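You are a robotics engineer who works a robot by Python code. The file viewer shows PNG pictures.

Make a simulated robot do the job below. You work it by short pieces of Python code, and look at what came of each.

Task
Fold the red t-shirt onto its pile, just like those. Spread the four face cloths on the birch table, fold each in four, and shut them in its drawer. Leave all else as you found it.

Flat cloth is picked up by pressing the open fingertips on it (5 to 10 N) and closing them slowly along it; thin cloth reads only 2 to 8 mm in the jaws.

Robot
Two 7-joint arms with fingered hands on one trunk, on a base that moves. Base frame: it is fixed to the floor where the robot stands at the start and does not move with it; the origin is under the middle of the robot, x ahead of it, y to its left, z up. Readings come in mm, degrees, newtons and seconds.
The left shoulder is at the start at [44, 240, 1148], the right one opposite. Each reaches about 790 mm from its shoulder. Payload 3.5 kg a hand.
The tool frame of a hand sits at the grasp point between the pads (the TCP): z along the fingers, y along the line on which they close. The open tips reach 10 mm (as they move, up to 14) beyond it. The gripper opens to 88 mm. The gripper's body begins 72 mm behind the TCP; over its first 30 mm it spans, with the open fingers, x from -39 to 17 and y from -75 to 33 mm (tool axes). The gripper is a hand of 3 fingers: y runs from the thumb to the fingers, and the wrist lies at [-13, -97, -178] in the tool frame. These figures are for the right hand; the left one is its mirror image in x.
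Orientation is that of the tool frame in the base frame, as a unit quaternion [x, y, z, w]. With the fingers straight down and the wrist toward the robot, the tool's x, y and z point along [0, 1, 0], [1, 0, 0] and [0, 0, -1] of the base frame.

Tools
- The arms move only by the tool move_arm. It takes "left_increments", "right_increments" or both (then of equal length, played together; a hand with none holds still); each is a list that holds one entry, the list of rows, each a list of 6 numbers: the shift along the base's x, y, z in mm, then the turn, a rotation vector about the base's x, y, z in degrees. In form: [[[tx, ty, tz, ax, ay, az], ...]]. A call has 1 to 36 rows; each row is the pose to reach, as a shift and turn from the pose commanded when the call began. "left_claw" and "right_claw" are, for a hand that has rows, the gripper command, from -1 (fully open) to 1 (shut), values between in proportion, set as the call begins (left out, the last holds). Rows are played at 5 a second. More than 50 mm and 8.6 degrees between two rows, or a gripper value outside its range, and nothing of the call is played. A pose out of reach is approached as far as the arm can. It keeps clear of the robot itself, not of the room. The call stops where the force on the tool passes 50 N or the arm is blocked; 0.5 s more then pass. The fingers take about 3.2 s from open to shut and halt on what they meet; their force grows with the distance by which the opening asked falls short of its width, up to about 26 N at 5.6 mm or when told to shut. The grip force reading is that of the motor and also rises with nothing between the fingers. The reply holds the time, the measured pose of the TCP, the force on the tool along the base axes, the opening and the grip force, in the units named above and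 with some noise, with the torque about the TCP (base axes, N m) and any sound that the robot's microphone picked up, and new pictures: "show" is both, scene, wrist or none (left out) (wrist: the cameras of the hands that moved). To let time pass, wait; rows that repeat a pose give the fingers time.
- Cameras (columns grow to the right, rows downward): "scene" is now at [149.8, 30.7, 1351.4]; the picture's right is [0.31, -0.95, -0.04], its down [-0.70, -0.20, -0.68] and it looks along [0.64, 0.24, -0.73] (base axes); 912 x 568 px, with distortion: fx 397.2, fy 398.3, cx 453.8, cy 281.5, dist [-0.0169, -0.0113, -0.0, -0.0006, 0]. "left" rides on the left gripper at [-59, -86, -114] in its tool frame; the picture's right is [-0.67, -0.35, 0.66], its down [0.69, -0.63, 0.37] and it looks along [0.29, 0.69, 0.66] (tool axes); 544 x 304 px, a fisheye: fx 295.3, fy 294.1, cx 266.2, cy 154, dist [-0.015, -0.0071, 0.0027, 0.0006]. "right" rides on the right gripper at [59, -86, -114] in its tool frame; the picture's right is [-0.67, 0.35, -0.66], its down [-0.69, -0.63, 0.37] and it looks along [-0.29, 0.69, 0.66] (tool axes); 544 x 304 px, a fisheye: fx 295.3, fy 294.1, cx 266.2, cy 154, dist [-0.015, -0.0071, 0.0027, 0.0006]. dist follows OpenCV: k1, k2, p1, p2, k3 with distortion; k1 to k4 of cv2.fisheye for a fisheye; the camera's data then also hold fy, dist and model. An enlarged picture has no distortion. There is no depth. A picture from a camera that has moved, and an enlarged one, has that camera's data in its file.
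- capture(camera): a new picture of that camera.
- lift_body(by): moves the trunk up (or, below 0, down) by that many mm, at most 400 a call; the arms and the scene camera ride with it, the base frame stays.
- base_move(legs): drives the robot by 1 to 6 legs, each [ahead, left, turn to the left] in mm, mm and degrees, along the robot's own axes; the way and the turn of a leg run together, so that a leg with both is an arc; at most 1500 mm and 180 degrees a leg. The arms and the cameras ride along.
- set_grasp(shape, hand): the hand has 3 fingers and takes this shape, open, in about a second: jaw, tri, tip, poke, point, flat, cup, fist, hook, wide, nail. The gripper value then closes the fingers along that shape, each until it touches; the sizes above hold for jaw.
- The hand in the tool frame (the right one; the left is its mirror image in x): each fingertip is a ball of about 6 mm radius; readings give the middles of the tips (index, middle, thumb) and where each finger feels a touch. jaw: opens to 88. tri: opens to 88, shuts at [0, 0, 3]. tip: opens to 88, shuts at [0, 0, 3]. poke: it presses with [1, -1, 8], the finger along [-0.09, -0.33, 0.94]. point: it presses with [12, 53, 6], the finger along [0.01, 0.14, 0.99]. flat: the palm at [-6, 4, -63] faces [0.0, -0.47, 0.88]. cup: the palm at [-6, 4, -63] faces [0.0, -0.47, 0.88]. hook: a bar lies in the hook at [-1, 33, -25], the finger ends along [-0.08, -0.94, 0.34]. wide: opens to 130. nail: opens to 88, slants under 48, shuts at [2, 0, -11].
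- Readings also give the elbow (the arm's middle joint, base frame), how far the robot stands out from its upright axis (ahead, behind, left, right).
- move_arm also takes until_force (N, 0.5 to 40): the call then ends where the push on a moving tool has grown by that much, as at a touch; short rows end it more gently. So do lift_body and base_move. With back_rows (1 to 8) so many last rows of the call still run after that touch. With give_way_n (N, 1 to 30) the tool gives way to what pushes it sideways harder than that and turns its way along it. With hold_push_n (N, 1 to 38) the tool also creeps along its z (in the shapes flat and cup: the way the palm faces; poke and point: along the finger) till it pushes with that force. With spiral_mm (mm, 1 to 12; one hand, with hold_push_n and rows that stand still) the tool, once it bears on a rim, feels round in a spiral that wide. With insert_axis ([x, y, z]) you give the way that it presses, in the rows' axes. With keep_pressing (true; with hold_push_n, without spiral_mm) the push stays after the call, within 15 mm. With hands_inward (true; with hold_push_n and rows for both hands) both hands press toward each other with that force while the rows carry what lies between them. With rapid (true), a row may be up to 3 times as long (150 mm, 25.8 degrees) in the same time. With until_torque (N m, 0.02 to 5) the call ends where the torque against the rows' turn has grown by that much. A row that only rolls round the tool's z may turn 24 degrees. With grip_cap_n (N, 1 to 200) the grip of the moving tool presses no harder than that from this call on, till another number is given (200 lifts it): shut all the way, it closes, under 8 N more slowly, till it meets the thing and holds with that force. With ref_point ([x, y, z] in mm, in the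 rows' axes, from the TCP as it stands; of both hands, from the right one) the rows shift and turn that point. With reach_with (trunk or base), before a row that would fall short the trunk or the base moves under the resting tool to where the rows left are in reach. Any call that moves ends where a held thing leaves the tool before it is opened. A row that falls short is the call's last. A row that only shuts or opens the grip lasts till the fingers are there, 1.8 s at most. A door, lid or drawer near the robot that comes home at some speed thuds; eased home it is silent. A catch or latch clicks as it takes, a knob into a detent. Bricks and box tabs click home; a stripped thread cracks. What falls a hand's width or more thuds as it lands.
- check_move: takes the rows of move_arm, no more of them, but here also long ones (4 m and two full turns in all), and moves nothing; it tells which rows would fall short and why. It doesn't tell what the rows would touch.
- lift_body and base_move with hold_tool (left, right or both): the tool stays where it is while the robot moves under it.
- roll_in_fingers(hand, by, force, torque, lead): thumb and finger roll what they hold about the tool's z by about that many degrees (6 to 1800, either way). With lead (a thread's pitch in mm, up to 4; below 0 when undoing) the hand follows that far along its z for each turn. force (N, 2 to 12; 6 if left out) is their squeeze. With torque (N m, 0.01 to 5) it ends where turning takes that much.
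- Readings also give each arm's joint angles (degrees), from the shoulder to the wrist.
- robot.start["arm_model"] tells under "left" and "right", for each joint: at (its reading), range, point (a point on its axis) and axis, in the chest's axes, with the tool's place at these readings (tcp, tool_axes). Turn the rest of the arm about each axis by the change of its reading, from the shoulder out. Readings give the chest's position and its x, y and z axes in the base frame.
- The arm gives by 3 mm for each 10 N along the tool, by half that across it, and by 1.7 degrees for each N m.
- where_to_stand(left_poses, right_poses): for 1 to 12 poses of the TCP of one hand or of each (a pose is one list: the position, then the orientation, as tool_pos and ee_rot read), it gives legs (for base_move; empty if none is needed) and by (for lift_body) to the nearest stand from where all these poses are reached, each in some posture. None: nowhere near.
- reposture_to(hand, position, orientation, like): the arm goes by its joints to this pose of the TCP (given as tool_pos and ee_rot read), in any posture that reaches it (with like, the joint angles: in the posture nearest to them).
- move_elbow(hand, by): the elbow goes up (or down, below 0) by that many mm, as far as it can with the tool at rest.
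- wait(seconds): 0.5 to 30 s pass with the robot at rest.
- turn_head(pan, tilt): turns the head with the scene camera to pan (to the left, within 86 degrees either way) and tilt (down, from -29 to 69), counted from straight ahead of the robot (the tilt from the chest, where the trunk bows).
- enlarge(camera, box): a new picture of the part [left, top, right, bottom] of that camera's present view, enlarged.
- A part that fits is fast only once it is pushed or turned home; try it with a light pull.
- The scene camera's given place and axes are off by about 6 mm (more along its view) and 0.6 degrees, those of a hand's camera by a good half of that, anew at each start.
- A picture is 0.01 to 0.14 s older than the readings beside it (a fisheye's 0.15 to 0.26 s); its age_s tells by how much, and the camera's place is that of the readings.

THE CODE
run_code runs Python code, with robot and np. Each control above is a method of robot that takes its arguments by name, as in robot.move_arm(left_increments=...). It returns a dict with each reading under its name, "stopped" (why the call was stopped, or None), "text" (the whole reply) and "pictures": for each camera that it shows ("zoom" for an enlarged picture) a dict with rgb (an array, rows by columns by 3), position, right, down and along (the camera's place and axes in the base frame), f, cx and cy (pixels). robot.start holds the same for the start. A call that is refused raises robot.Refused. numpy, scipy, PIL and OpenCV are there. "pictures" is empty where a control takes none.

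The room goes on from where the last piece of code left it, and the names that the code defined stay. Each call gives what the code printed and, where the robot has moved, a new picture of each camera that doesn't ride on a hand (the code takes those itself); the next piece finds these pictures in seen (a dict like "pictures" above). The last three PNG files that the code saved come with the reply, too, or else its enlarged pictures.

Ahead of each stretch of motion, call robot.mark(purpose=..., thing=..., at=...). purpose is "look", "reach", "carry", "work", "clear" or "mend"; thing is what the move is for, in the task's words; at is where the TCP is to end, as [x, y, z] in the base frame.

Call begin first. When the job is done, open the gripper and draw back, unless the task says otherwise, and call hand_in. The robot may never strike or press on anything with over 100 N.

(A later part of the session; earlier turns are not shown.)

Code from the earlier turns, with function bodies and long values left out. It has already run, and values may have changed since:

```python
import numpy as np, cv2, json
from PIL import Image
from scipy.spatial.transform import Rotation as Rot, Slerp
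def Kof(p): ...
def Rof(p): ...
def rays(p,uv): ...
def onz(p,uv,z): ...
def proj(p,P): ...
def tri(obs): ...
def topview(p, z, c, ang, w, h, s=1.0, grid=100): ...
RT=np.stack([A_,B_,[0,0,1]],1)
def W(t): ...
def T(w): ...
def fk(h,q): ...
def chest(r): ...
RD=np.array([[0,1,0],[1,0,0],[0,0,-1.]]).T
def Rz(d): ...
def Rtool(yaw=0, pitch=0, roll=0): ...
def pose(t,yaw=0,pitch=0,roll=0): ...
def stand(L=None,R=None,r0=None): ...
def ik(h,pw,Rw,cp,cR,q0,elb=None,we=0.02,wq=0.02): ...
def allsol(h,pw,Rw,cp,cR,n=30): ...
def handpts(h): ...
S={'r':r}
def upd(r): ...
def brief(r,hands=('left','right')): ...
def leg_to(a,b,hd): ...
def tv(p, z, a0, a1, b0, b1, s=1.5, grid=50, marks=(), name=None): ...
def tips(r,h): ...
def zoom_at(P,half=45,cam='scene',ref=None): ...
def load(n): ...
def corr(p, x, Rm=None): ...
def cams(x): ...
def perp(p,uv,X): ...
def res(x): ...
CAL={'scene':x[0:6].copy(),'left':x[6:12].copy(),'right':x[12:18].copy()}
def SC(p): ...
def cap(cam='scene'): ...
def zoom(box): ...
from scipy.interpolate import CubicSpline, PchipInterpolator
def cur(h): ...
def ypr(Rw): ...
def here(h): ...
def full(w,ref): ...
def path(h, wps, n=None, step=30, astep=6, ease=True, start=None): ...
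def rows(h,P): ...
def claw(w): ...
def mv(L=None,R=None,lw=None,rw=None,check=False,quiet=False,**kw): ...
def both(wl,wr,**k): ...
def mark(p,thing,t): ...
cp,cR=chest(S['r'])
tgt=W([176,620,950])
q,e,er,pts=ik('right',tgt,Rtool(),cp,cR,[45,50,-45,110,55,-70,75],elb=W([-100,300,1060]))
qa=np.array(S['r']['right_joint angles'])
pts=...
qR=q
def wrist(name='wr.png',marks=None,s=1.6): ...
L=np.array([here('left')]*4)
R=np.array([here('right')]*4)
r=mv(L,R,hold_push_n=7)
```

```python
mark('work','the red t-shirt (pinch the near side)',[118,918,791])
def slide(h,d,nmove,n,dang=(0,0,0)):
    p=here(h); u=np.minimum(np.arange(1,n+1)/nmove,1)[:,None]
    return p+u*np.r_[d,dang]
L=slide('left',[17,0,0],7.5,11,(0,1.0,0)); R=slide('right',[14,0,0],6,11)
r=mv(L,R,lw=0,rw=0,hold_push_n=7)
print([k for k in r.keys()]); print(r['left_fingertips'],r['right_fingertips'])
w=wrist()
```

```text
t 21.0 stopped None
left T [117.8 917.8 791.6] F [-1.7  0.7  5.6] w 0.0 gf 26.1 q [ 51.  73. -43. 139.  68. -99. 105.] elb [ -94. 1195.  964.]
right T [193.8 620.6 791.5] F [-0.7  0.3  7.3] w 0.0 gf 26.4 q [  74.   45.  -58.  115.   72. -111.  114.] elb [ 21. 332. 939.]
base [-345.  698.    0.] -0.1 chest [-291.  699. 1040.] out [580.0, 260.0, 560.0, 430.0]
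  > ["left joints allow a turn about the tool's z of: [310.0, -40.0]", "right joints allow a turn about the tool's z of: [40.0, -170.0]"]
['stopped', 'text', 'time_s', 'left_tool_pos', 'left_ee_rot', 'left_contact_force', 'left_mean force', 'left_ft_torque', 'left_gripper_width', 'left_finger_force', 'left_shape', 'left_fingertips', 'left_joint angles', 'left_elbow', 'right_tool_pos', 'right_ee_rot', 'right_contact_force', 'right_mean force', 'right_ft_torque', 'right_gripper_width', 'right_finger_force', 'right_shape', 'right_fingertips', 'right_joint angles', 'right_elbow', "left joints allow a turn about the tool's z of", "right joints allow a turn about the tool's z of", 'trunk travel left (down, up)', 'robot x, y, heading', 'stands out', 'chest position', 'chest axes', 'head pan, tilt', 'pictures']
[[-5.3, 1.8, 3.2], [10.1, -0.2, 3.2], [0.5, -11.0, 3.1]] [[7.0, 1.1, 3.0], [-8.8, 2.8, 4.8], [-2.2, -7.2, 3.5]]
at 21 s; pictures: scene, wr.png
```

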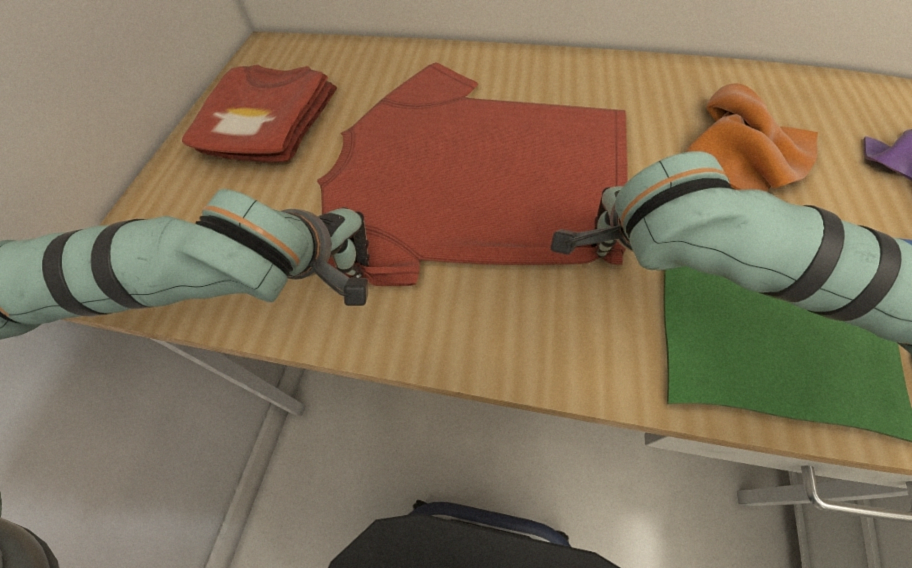

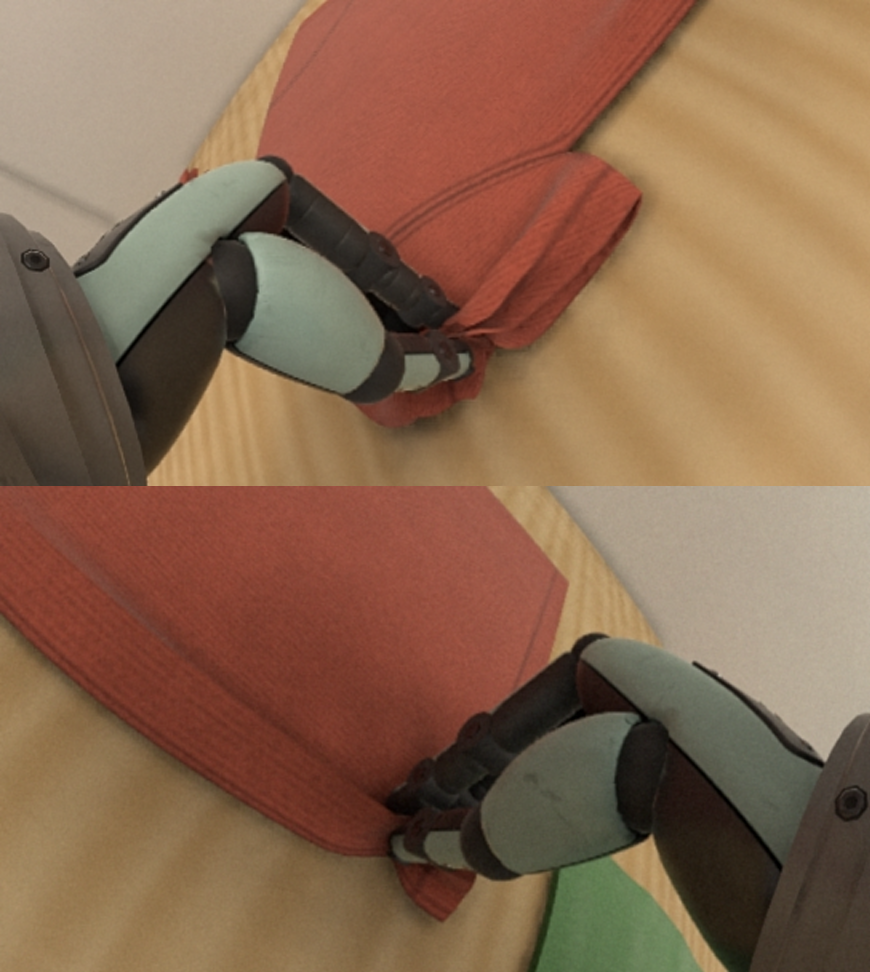

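```python
p=cap(); tv(p,784,0,650,500,1100,1.5,name='t0.png',marks=[here('left')[:2],here('right')[:2]])
robot.enlarge(camera='left',box=[220,110,420,290]); robot.enlarge(camera='right',box=[170,130,350,300])
a=robot.enlarge(camera='left',box=[220,110,420,290])['pictures']['zoom']['rgb']; b=robot.enlarge(camera='right',box=[170,130,350,300])['pictures']['zoom']['rgb']
Image.fromarray(np.hstack([a,b])).save('wz.png')
```

```text
at 21 s; pictures: t0.png, wz.png
```

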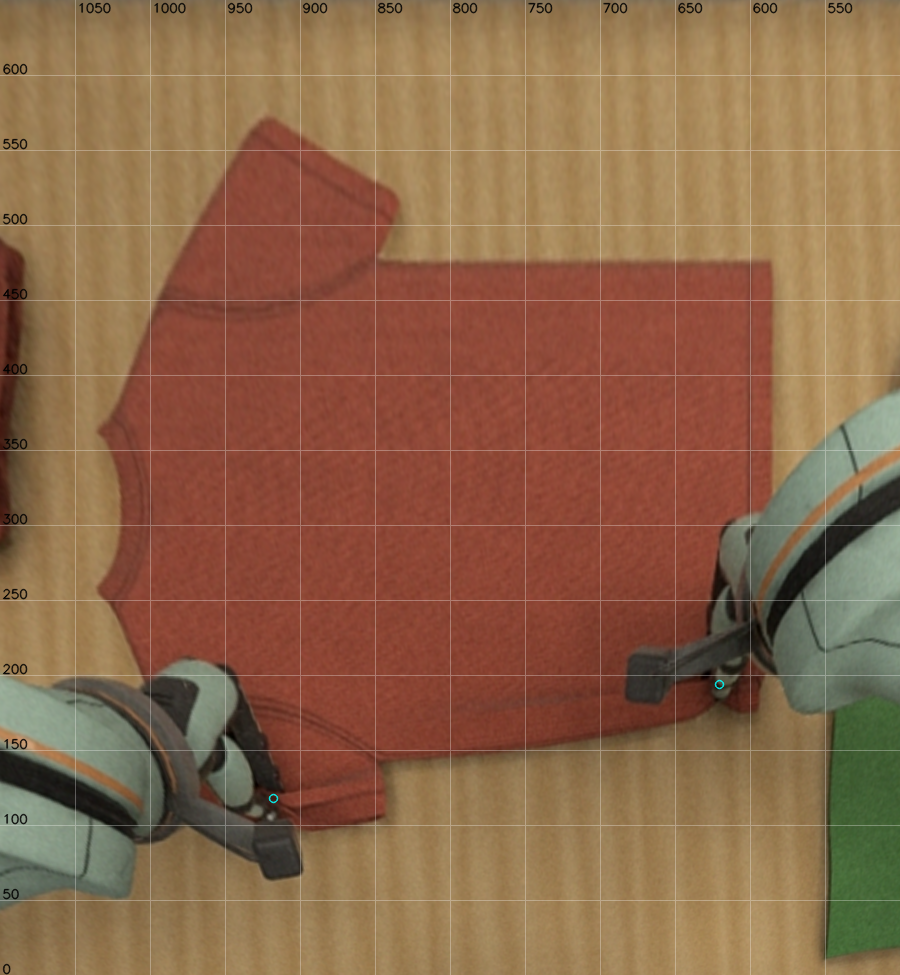

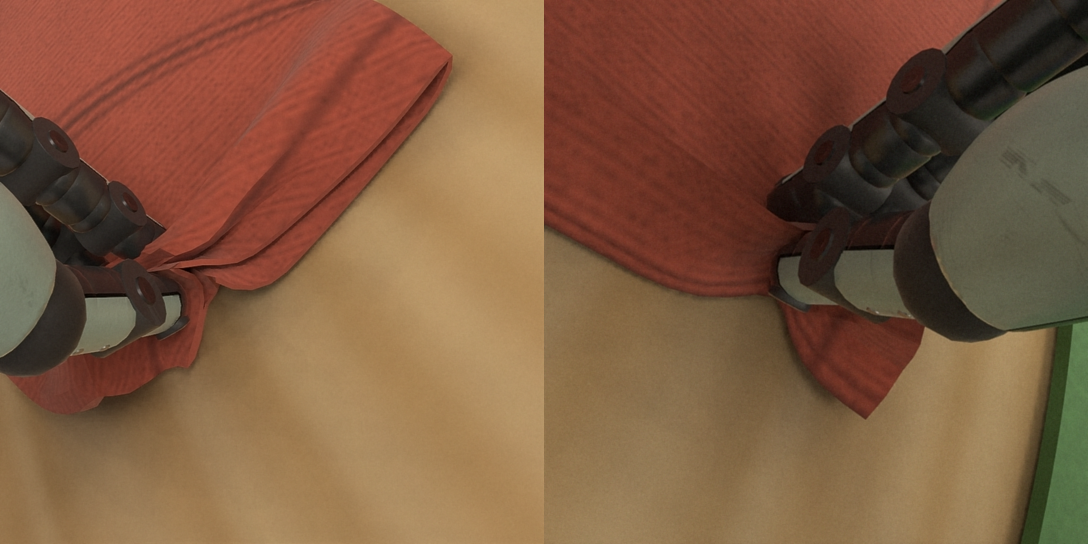

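```python
mark('work','the red t-shirt (fold the near side in)',[325,918,803])
L,R=both([[128,918,815,0,0,0],[165,918,855,0,-5,0],[225,918,878,0,-12,0],[270,918,862,0,-16,0]],[[196,620,802,0,0,0],[205,619,820,0,-5,0],[228,618,835,0,-12,0],[248,618,830,0,-16,0]],n=12)
mv(L,R,check=True)
r=mv(L,R)
w=wrist()
```

```text
every row is in reach
t 23.9 stopped None
left T [270.6 917.6 858.6] F [ 0.5 -1.7 -0.3] w 0.0 gf 25.9 q [  79.   58.  -45.   91.  100. -108.   79.] elb [   9. 1114.  998.]
right T [247.8 617.5 826.2] F [ 0.5  1.3 -0.4] w 0.0 gf 26.1 q [  84.   41.  -54.   91.   94. -112.   98.] elb [ 49. 365. 978.]
base [-345.  698.    0.] -0.1 chest [-287.  699. 1040.] out [670.0, 260.0, 490.0, 400.0]
  > ["left joints allow a turn about the tool's z of: [100.0, -100.0]", "right joints allow a turn about the tool's z of: [80.0, -110.0]"]
at 24 s; pictures: scene, wr.png
```

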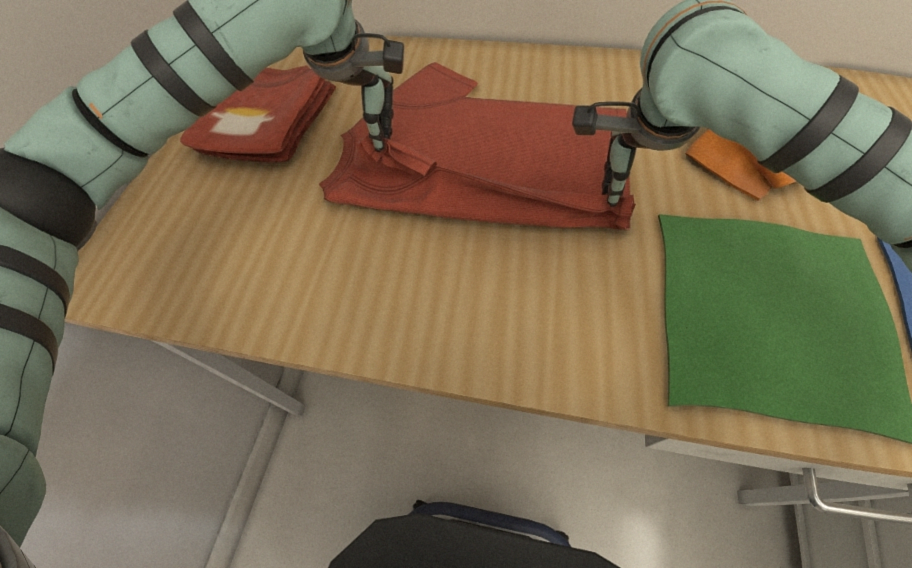

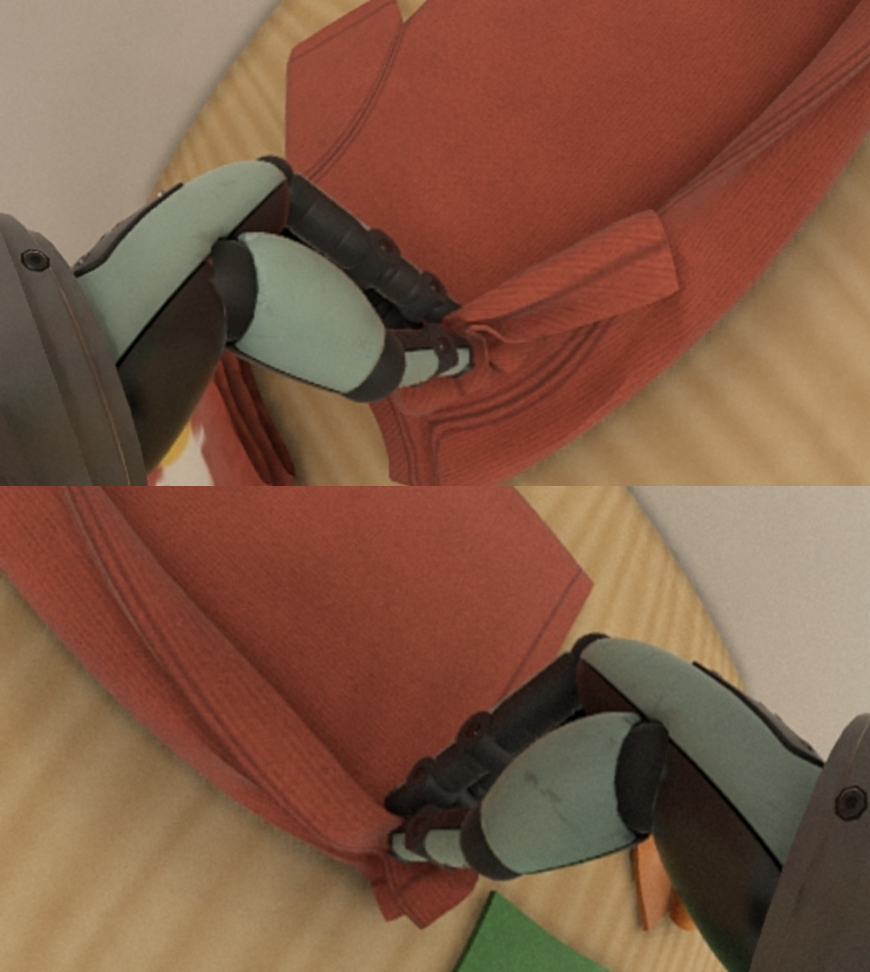

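```python
z=zoom([300,80,660,260]); Image.fromarray(z['rgb']).save('z.png')
tv(z,786,150,520,540,1080,1.7,name='t0.png',marks=[here('left')[:2],here('right')[:2]]);
```

```text
at 25 s; pictures: z.png, t0.png
```

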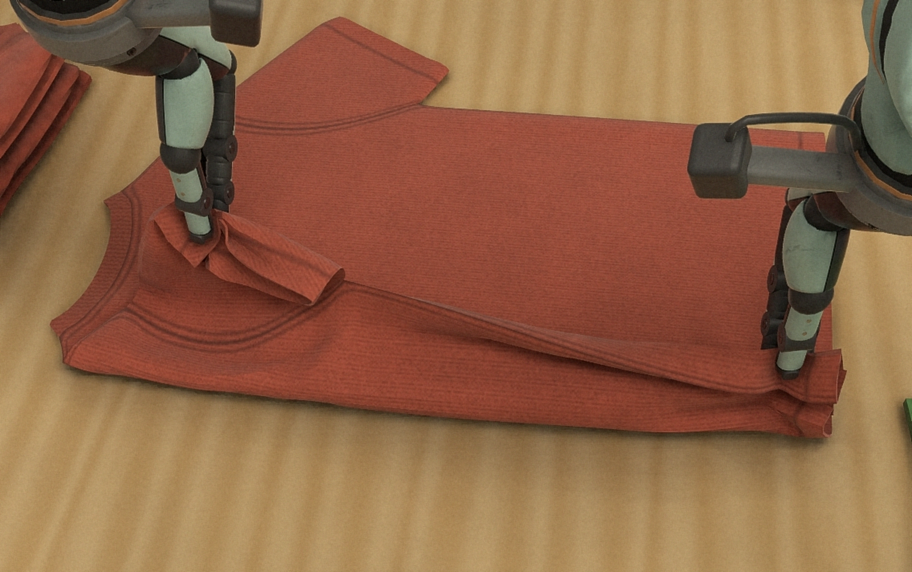

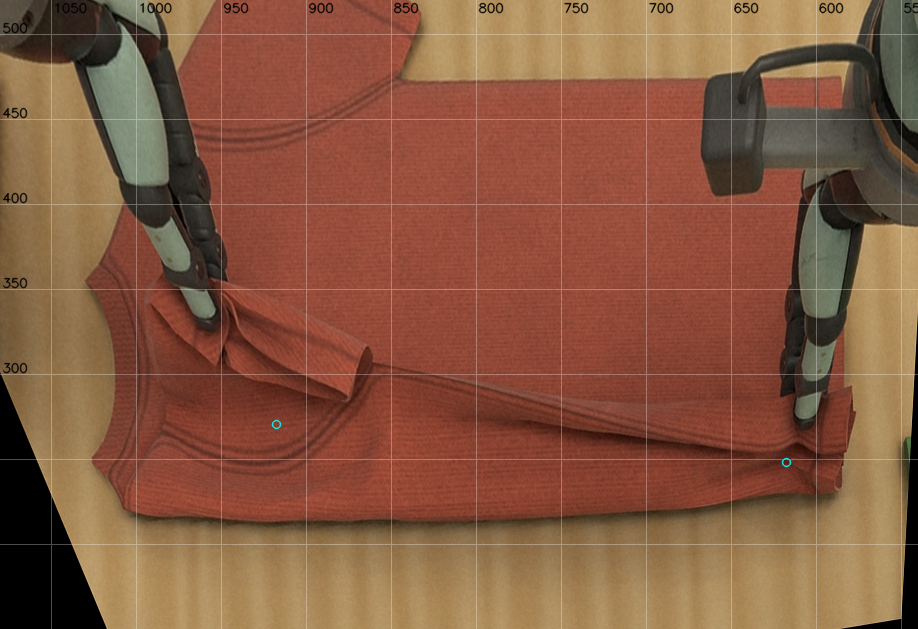

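```python
L,R=both([[298,918,835,0,-20,0],[316,918,806,0,-22,0]],[[250,619,815,0,-20,0],[252,620,803,0,-22,0]],n=5)
r=mv(L,R)
z=zoom([300,80,660,260]); Image.fromarray(z['rgb']).save('z0.png')
mark('clear','the red t-shirt (let go of the near side)',[365,918,830])
L=slide('left',[16,0,0],6,6); R=slide('right',[16,0,0],6,6)
mv(L,R,check=True)
r=mv(L,R,lw=30,rw=30)
z=zoom([300,80,660,260]); Image.fromarray(z['rgb']).save('z.png')
w=wrist()
```

```text
t 26.3 stopped None
left T [316.  918.2 806.2] F [ 0.6 -1.4 -0.8] w 0.0 gf 26.0 q [  81.   47.  -47.   68.   96. -104.   66.] elb [  35. 1065.  978.]
right T [252.2 620.4 803. ] F [ 0.3  1.  -0.1] w 0.0 gf 26.0 q [  84.   37.  -54.   83.   97. -111.   93.] elb [ 51. 381. 970.]
base [-345.  698.    0.] -0.1 chest [-288.  699. 1040.] out [720.0, 260.0, 440.0, 390.0]
  > ["left joints allow a turn about the tool's z of: [60.0, -70.0]", "right joints allow a turn about the tool's z of: [80.0, -100.0]"]
every row is in reach
t 28.5 stopped None
left T [331.8 918.4 806.3] F [ 0.1 -1.1 -1.1] w 31.0 gf 0.0 q [  83.   44.  -47.   62.   94. -102.   62.] elb [  43. 1050.  981.]
right T [268.4 620.5 802.5] F [-0.5  0.9 -1.8] w 31.1 gf 0.0 q [  85.   35.  -54.   78.   96. -110.   89.] elb [ 54. 391. 971.]
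base [-345.  698.    0.] -0.1 chest [-287.  699. 1040.] out [740.0, 260.0, 430.0, 380.0]
  > ["left joints allow a turn about the tool's z of: [50.0, -60.0]", "right joints allow a turn about the tool's z of: [70.0, -90.0]"]
at 28 s; pictures: scene, z0.png, z.png, wr.png
```

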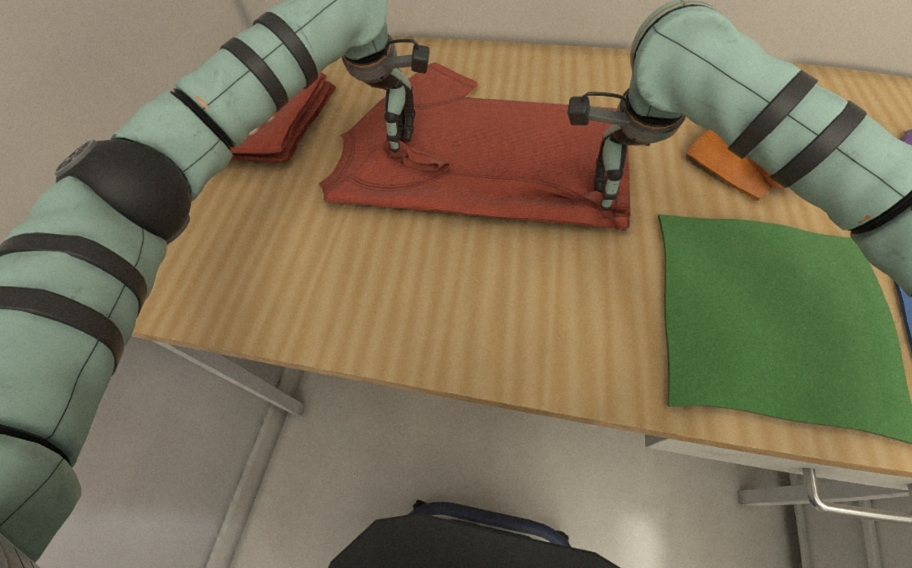

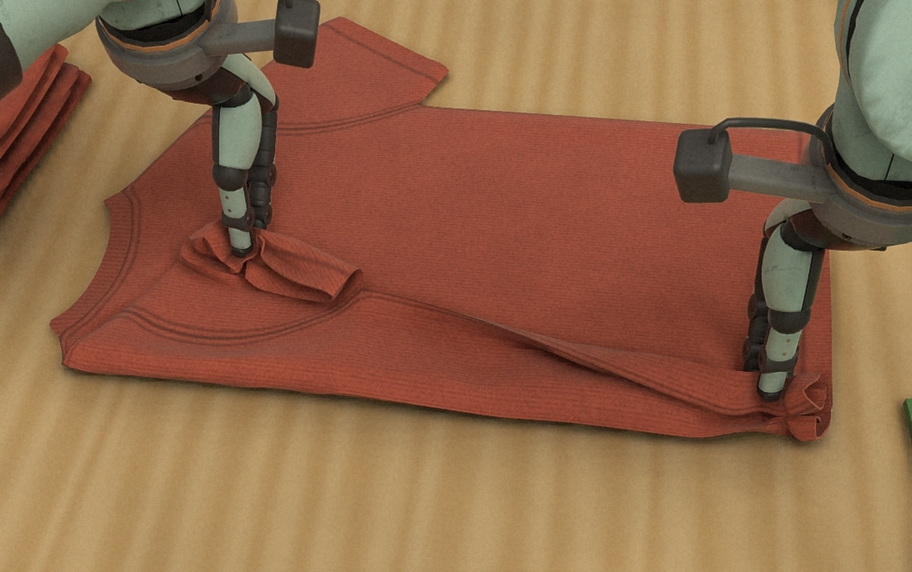

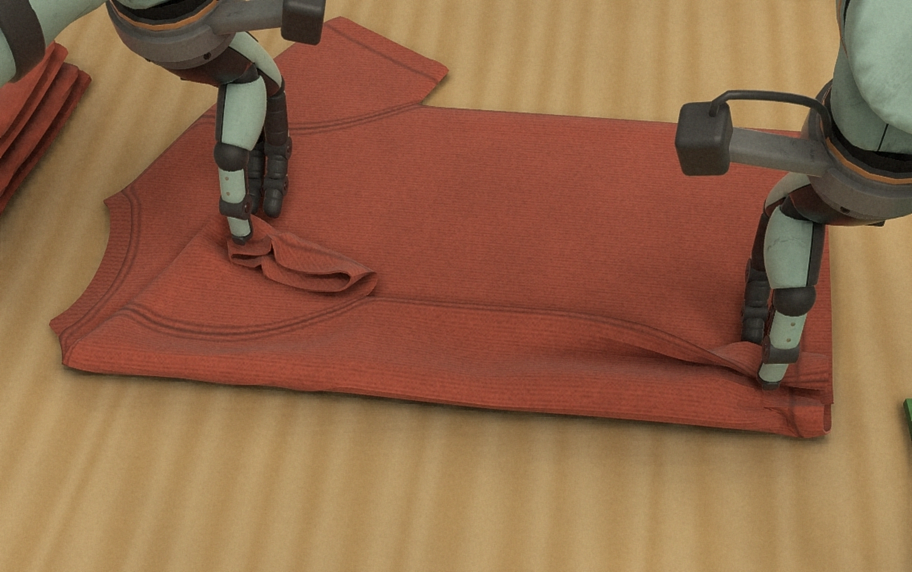

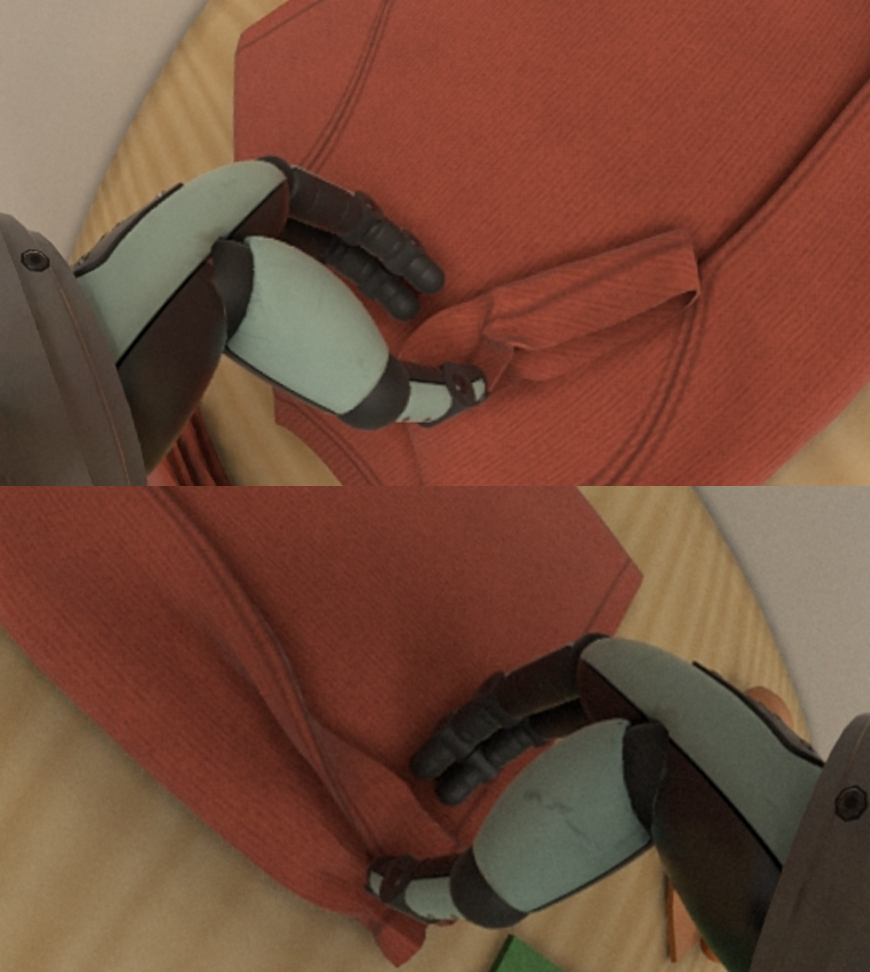

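```python
mark('work','the red t-shirt (stroke the turned edges flat)',[400,914,825])
L,R=both([[345,916,799,0,-8,0],[365,913,798,0,2,0],[392,910,799,0,4,0],[405,910,830,0,4,0]],[[280,620,799,0,-8,0],[298,620,798,0,2,0],[322,620,799,0,4,0],[335,620,830,0,4,0]],n=11)
mv(L,R,check=True)
r=mv(L,R)
z=zoom([300,80,660,260]); Image.fromarray(z['rgb']).save('z.png')
w=wrist()
```

```text
every row is in reach
t 31.0 stopped None
left T [404.5 909.4 830.7] F [ 1.2  0.6 -0.2] w 31.0 gf 0.1 q [ 80.  44. -45.  67.  67. -77.  58.] elb [  38. 1054.  969.]
right T [334.8 620.1 830.7] F [ 0.5  0.5 -2.3] w 31.1 gf 0.1 q [ 83.  37. -53.  84.  66. -93.  86.] elb [ 49. 379. 964.]
base [-345.  698.    0.] -0.1 chest [-287.  699. 1040.] out [800.0, 260.0, 430.0, 390.0]
  > ["left joints allow a turn about the tool's z of: [60.0, -70.0]", "right joints allow a turn about the tool's z of: [80.0, -100.0]"]
at 31 s; pictures: scene, z.png, wr.png
```

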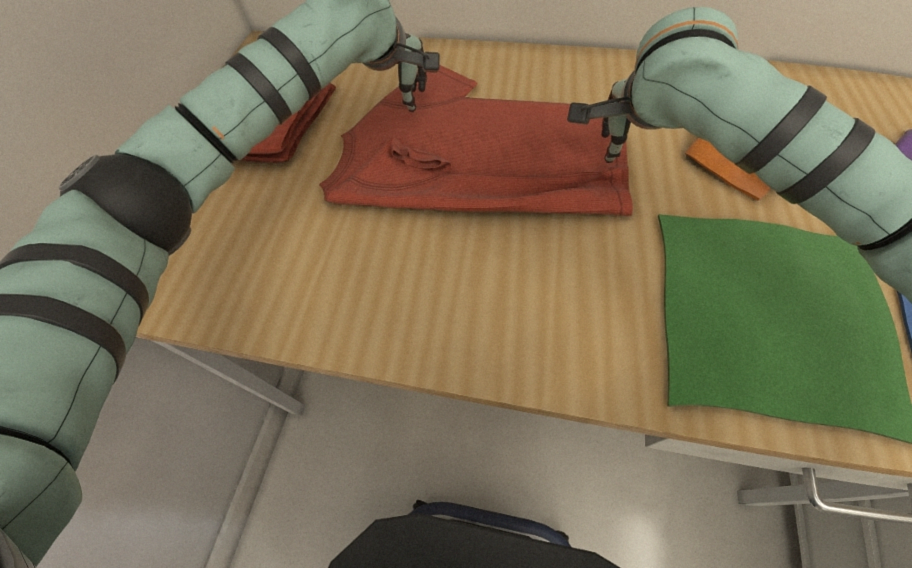

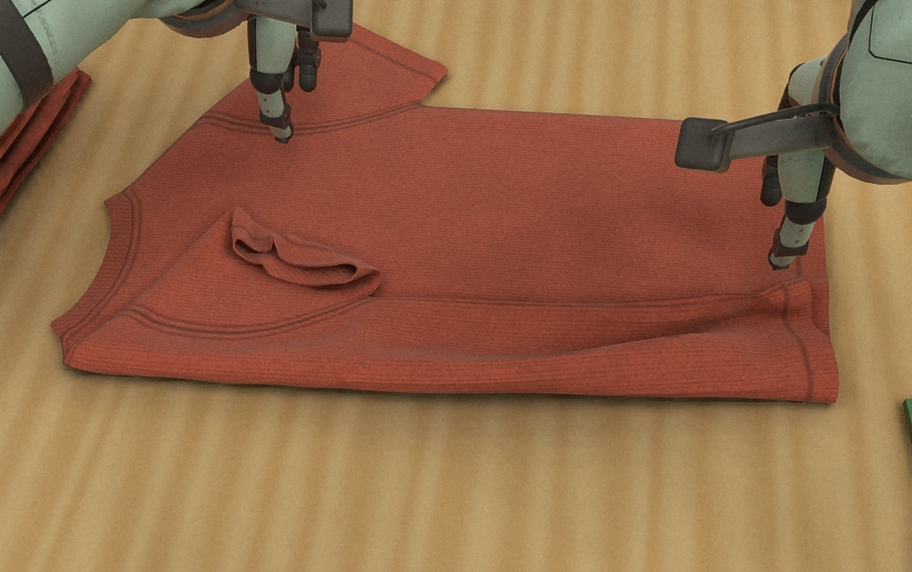

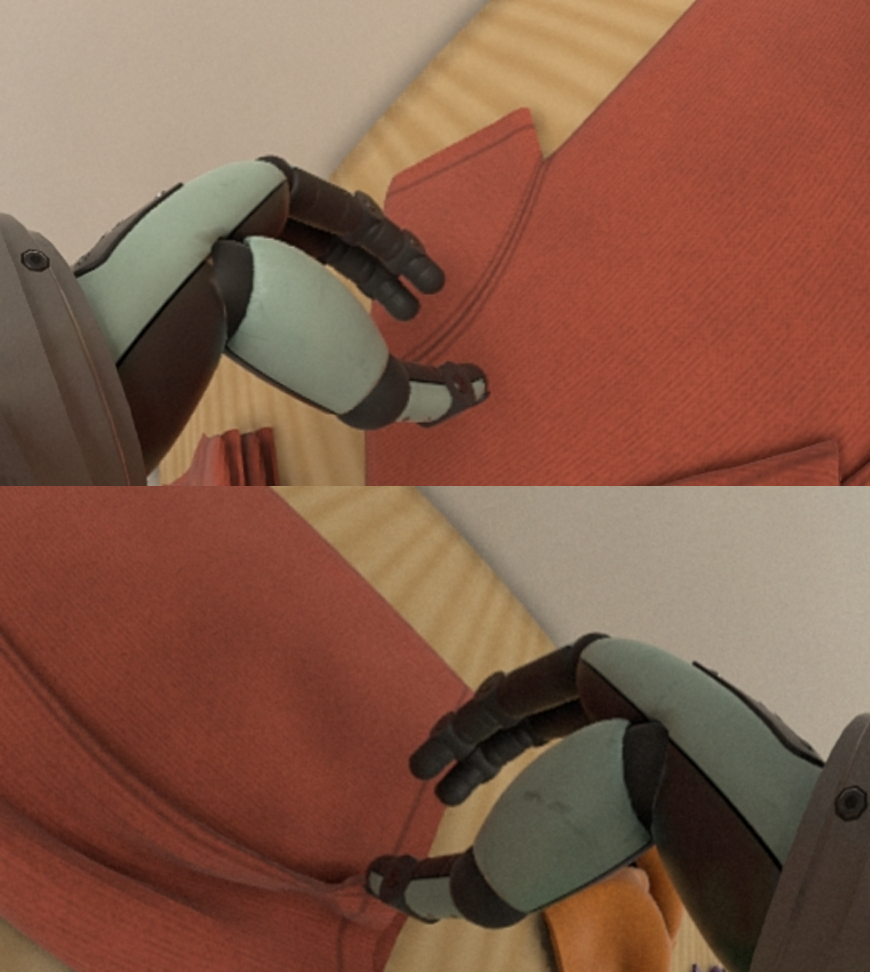

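```python
tv(z,786,150,520,540,1080,1.7,name='t0.png',marks=[here('left')[:2],here('right')[:2]]);
z1=zoom([370,125,470,190]); Image.fromarray(z1['rgb']).save('z1.png')
z2=zoom([520,150,650,230]); Image.fromarray(z2['rgb']).save('z2.png')
```

```text
at 31 s; pictures: t0.png, z1.png, z2.png
```

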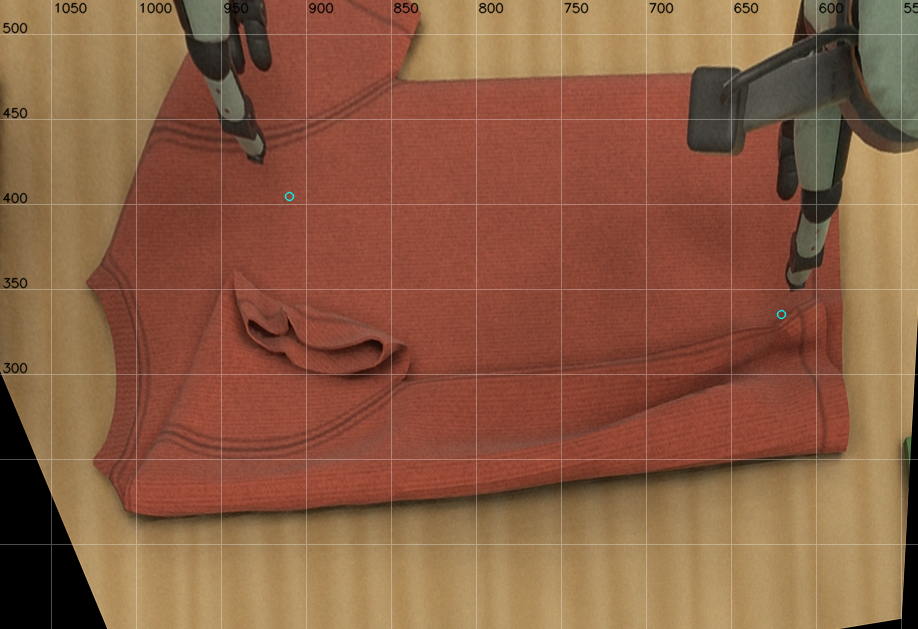

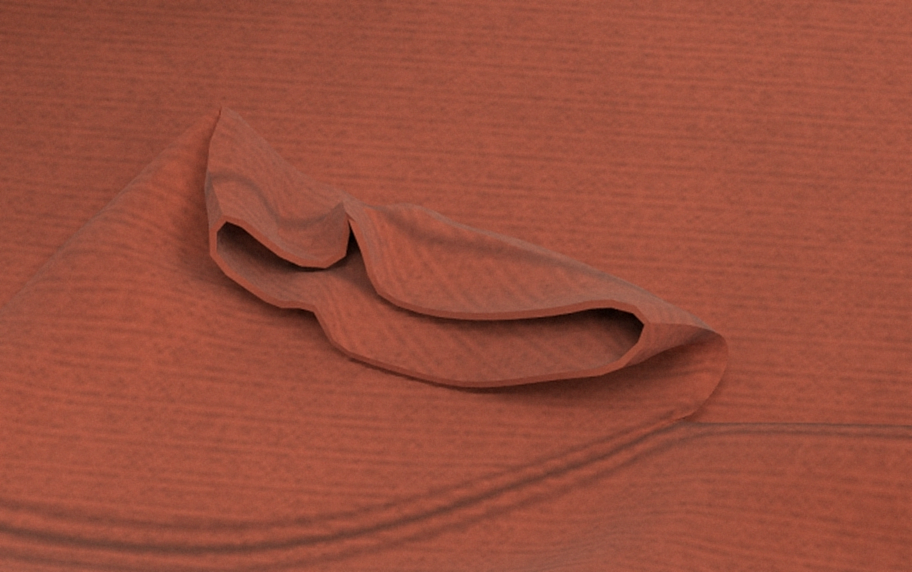

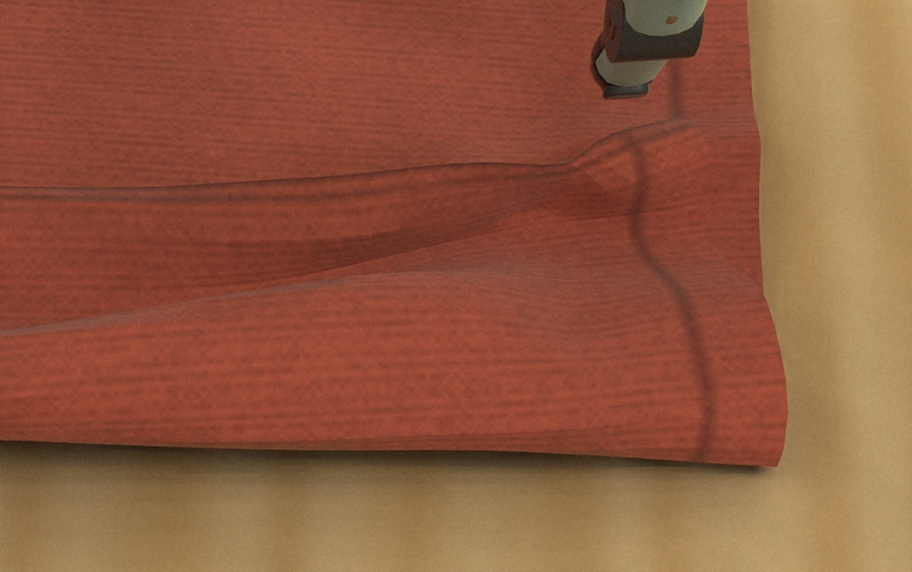

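```python
za=robot.enlarge(camera='right',box=[0,120,300,304])['pictures']['zoom']
zb=robot.enlarge(camera='left',box=[330,150,544,304])['pictures']['zoom']
Image.fromarray(np.hstack([za['rgb'],zb['rgb']])).save('wz.png')
ZA=corr(za,CAL['right'],Rof(robot.capture(camera='right')['pictures']['right']))
tv(ZA,786,200,420,540,800,2.5,name='t1.png');
```

```text
at 31 s; pictures: wz.png, t1.png
```

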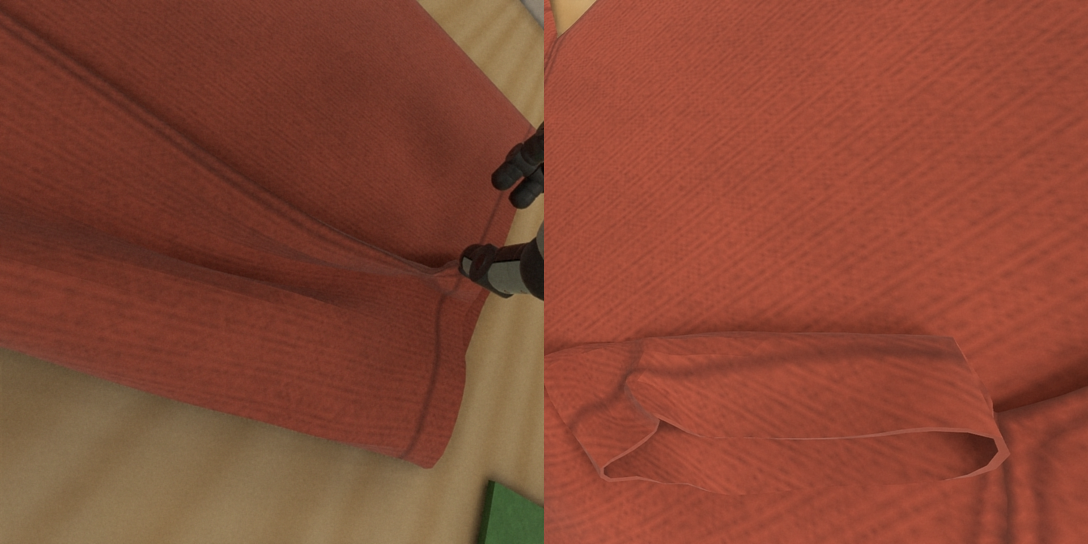

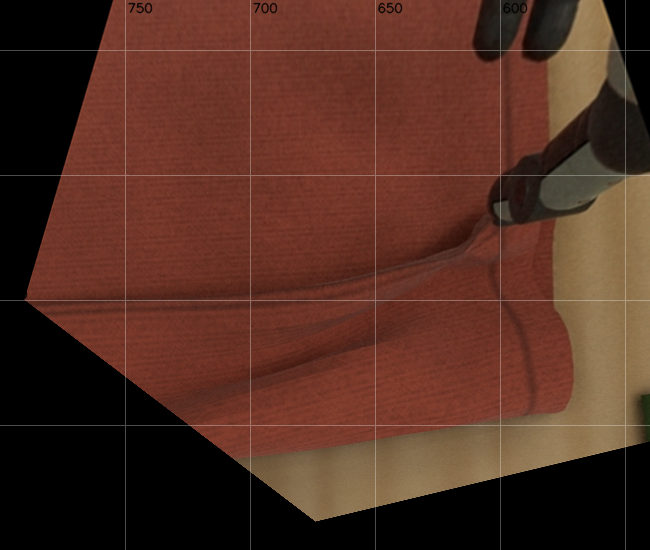

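```python
mark('mend','the red t-shirt (hem corner folded too far, sleeve end curled)',[315,620,796])
L,R=both([[330,905,838,-8,2,0],[282,903,825,-20,2,0],[276,903,805,-20,2,0],[276,903,792,-20,2,0]],[[325,620,825,0,0,0],[318,620,812,0,-5,0],[316,620,797,0,-6,0]],n=10)
mv(L,R,check=True)
r=mv(L,R,lw=4,rw=38)
z=zoom([300,80,660,260]); Image.fromarray(z['rgb']).save('z.png')
w=wrist()
```

```text
every row is in reach
t 33.5 stopped None
left T [275.4 903.6 793.1] F [ 0.7 -0.3  3.5] w 4.1 gf 0.1 q [ 61.  59. -40. 101.  74. -75.  52.] elb [ -34. 1142.  940.]
right T [315.7 619.9 797.4] F [ 0.8 -0.8 -0.2] w 36.9 gf 0.1 q [ 82.  35. -53.  79.  74. -96.  85.] elb [ 50. 389. 956.]
base [-345.  698.    0.] -0.1 chest [-288.  699. 1040.] out [720.0, 260.0, 520.0, 380.0]
  > ["left joints allow a turn about the tool's z of: [120.0, -80.0]", "right joints allow a turn about the tool's z of: [70.0, -90.0]"]
at 33 s; pictures: scene, z.png, wr.png
```

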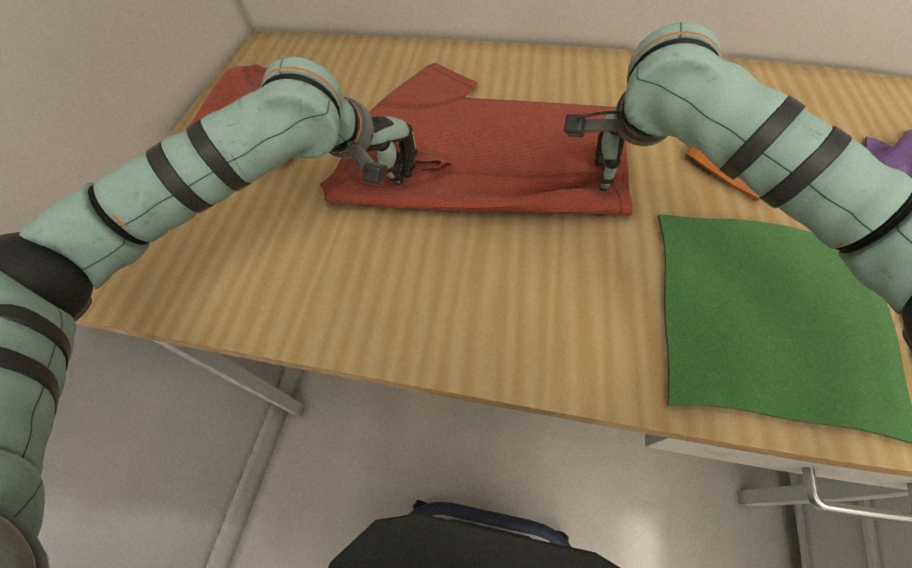

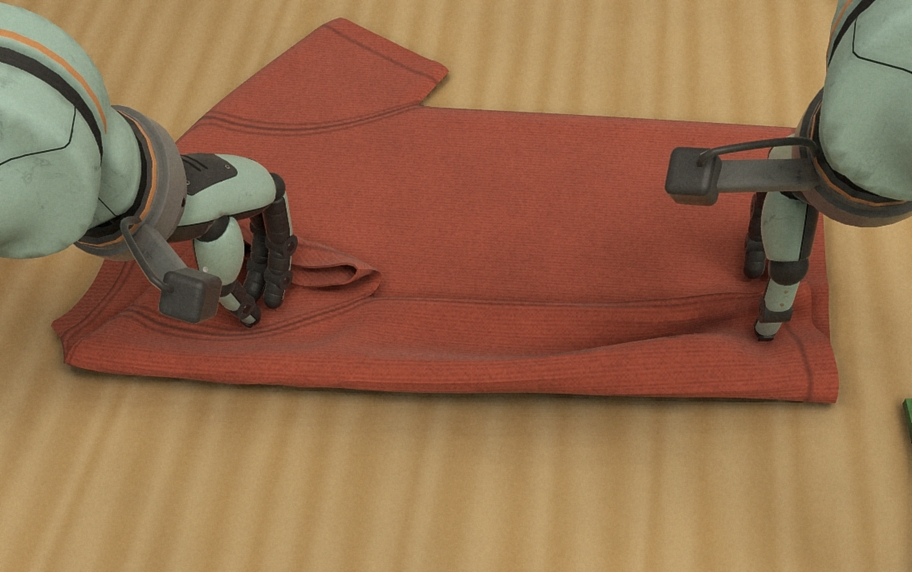

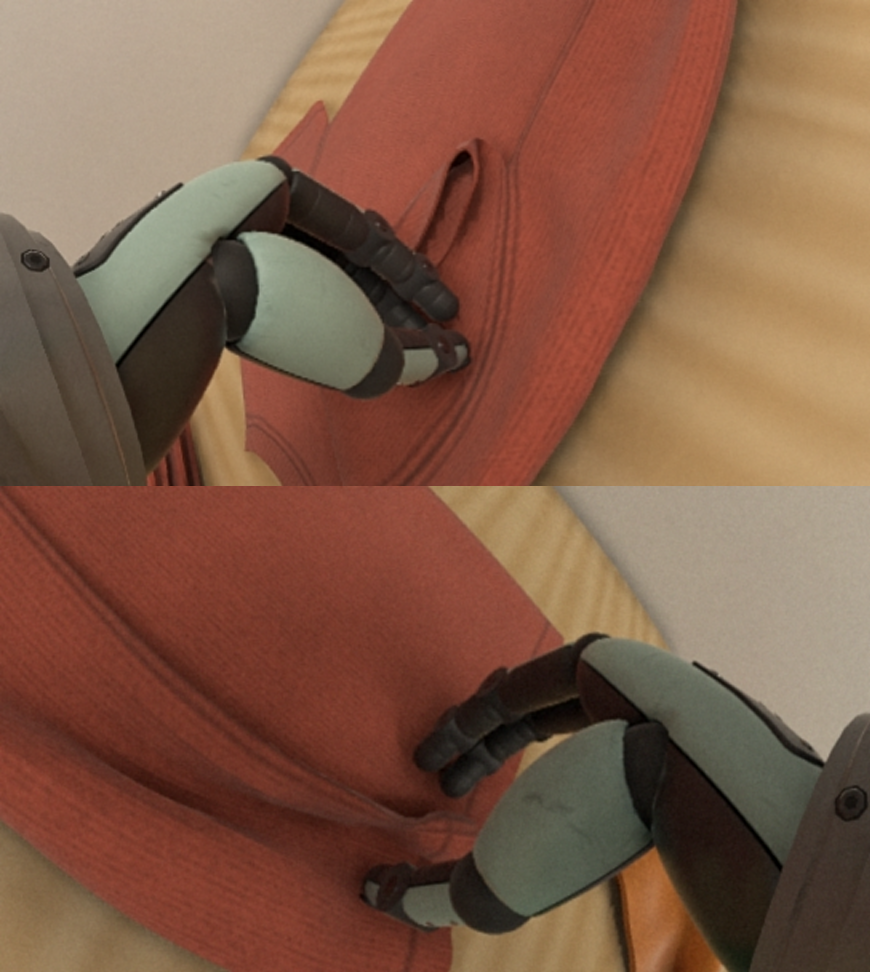

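```python
L=slide('left',[31,-11.3,0],12,13); R=slide('right',[-7,0,0],6,13)
r=mv(L,R,lw=72,rw=0)
z=zoom([300,80,660,260]); Image.fromarray(z['rgb']).save('z.png')
w=wrist()
```

```text
t 36.4 stopped None
left T [306.8 892.7 793.2] F [-0.8  0.4  3.1] w 35.3 gf 1.1 q [ 66.  54. -42.  92.  74. -74.  48.] elb [ -12. 1118.  938.]
right T [308.7 619.6 797. ] F [1.3 0.8 0. ] w 0.0 gf 26.3 q [ 81.  36. -53.  81.  74. -98.  86.] elb [ 48. 385. 954.]
base [-345.  698.    0.] -0.1 chest [-288.  699. 1040.] out [710.0, 260.0, 500.0, 390.0]
  > ["left joints allow a turn about the tool's z of: [90.0, -90.0]", "right joints allow a turn about the tool's z of: [80.0, -90.0]"]
at 36 s; pictures: scene, z.png, wr.png
```

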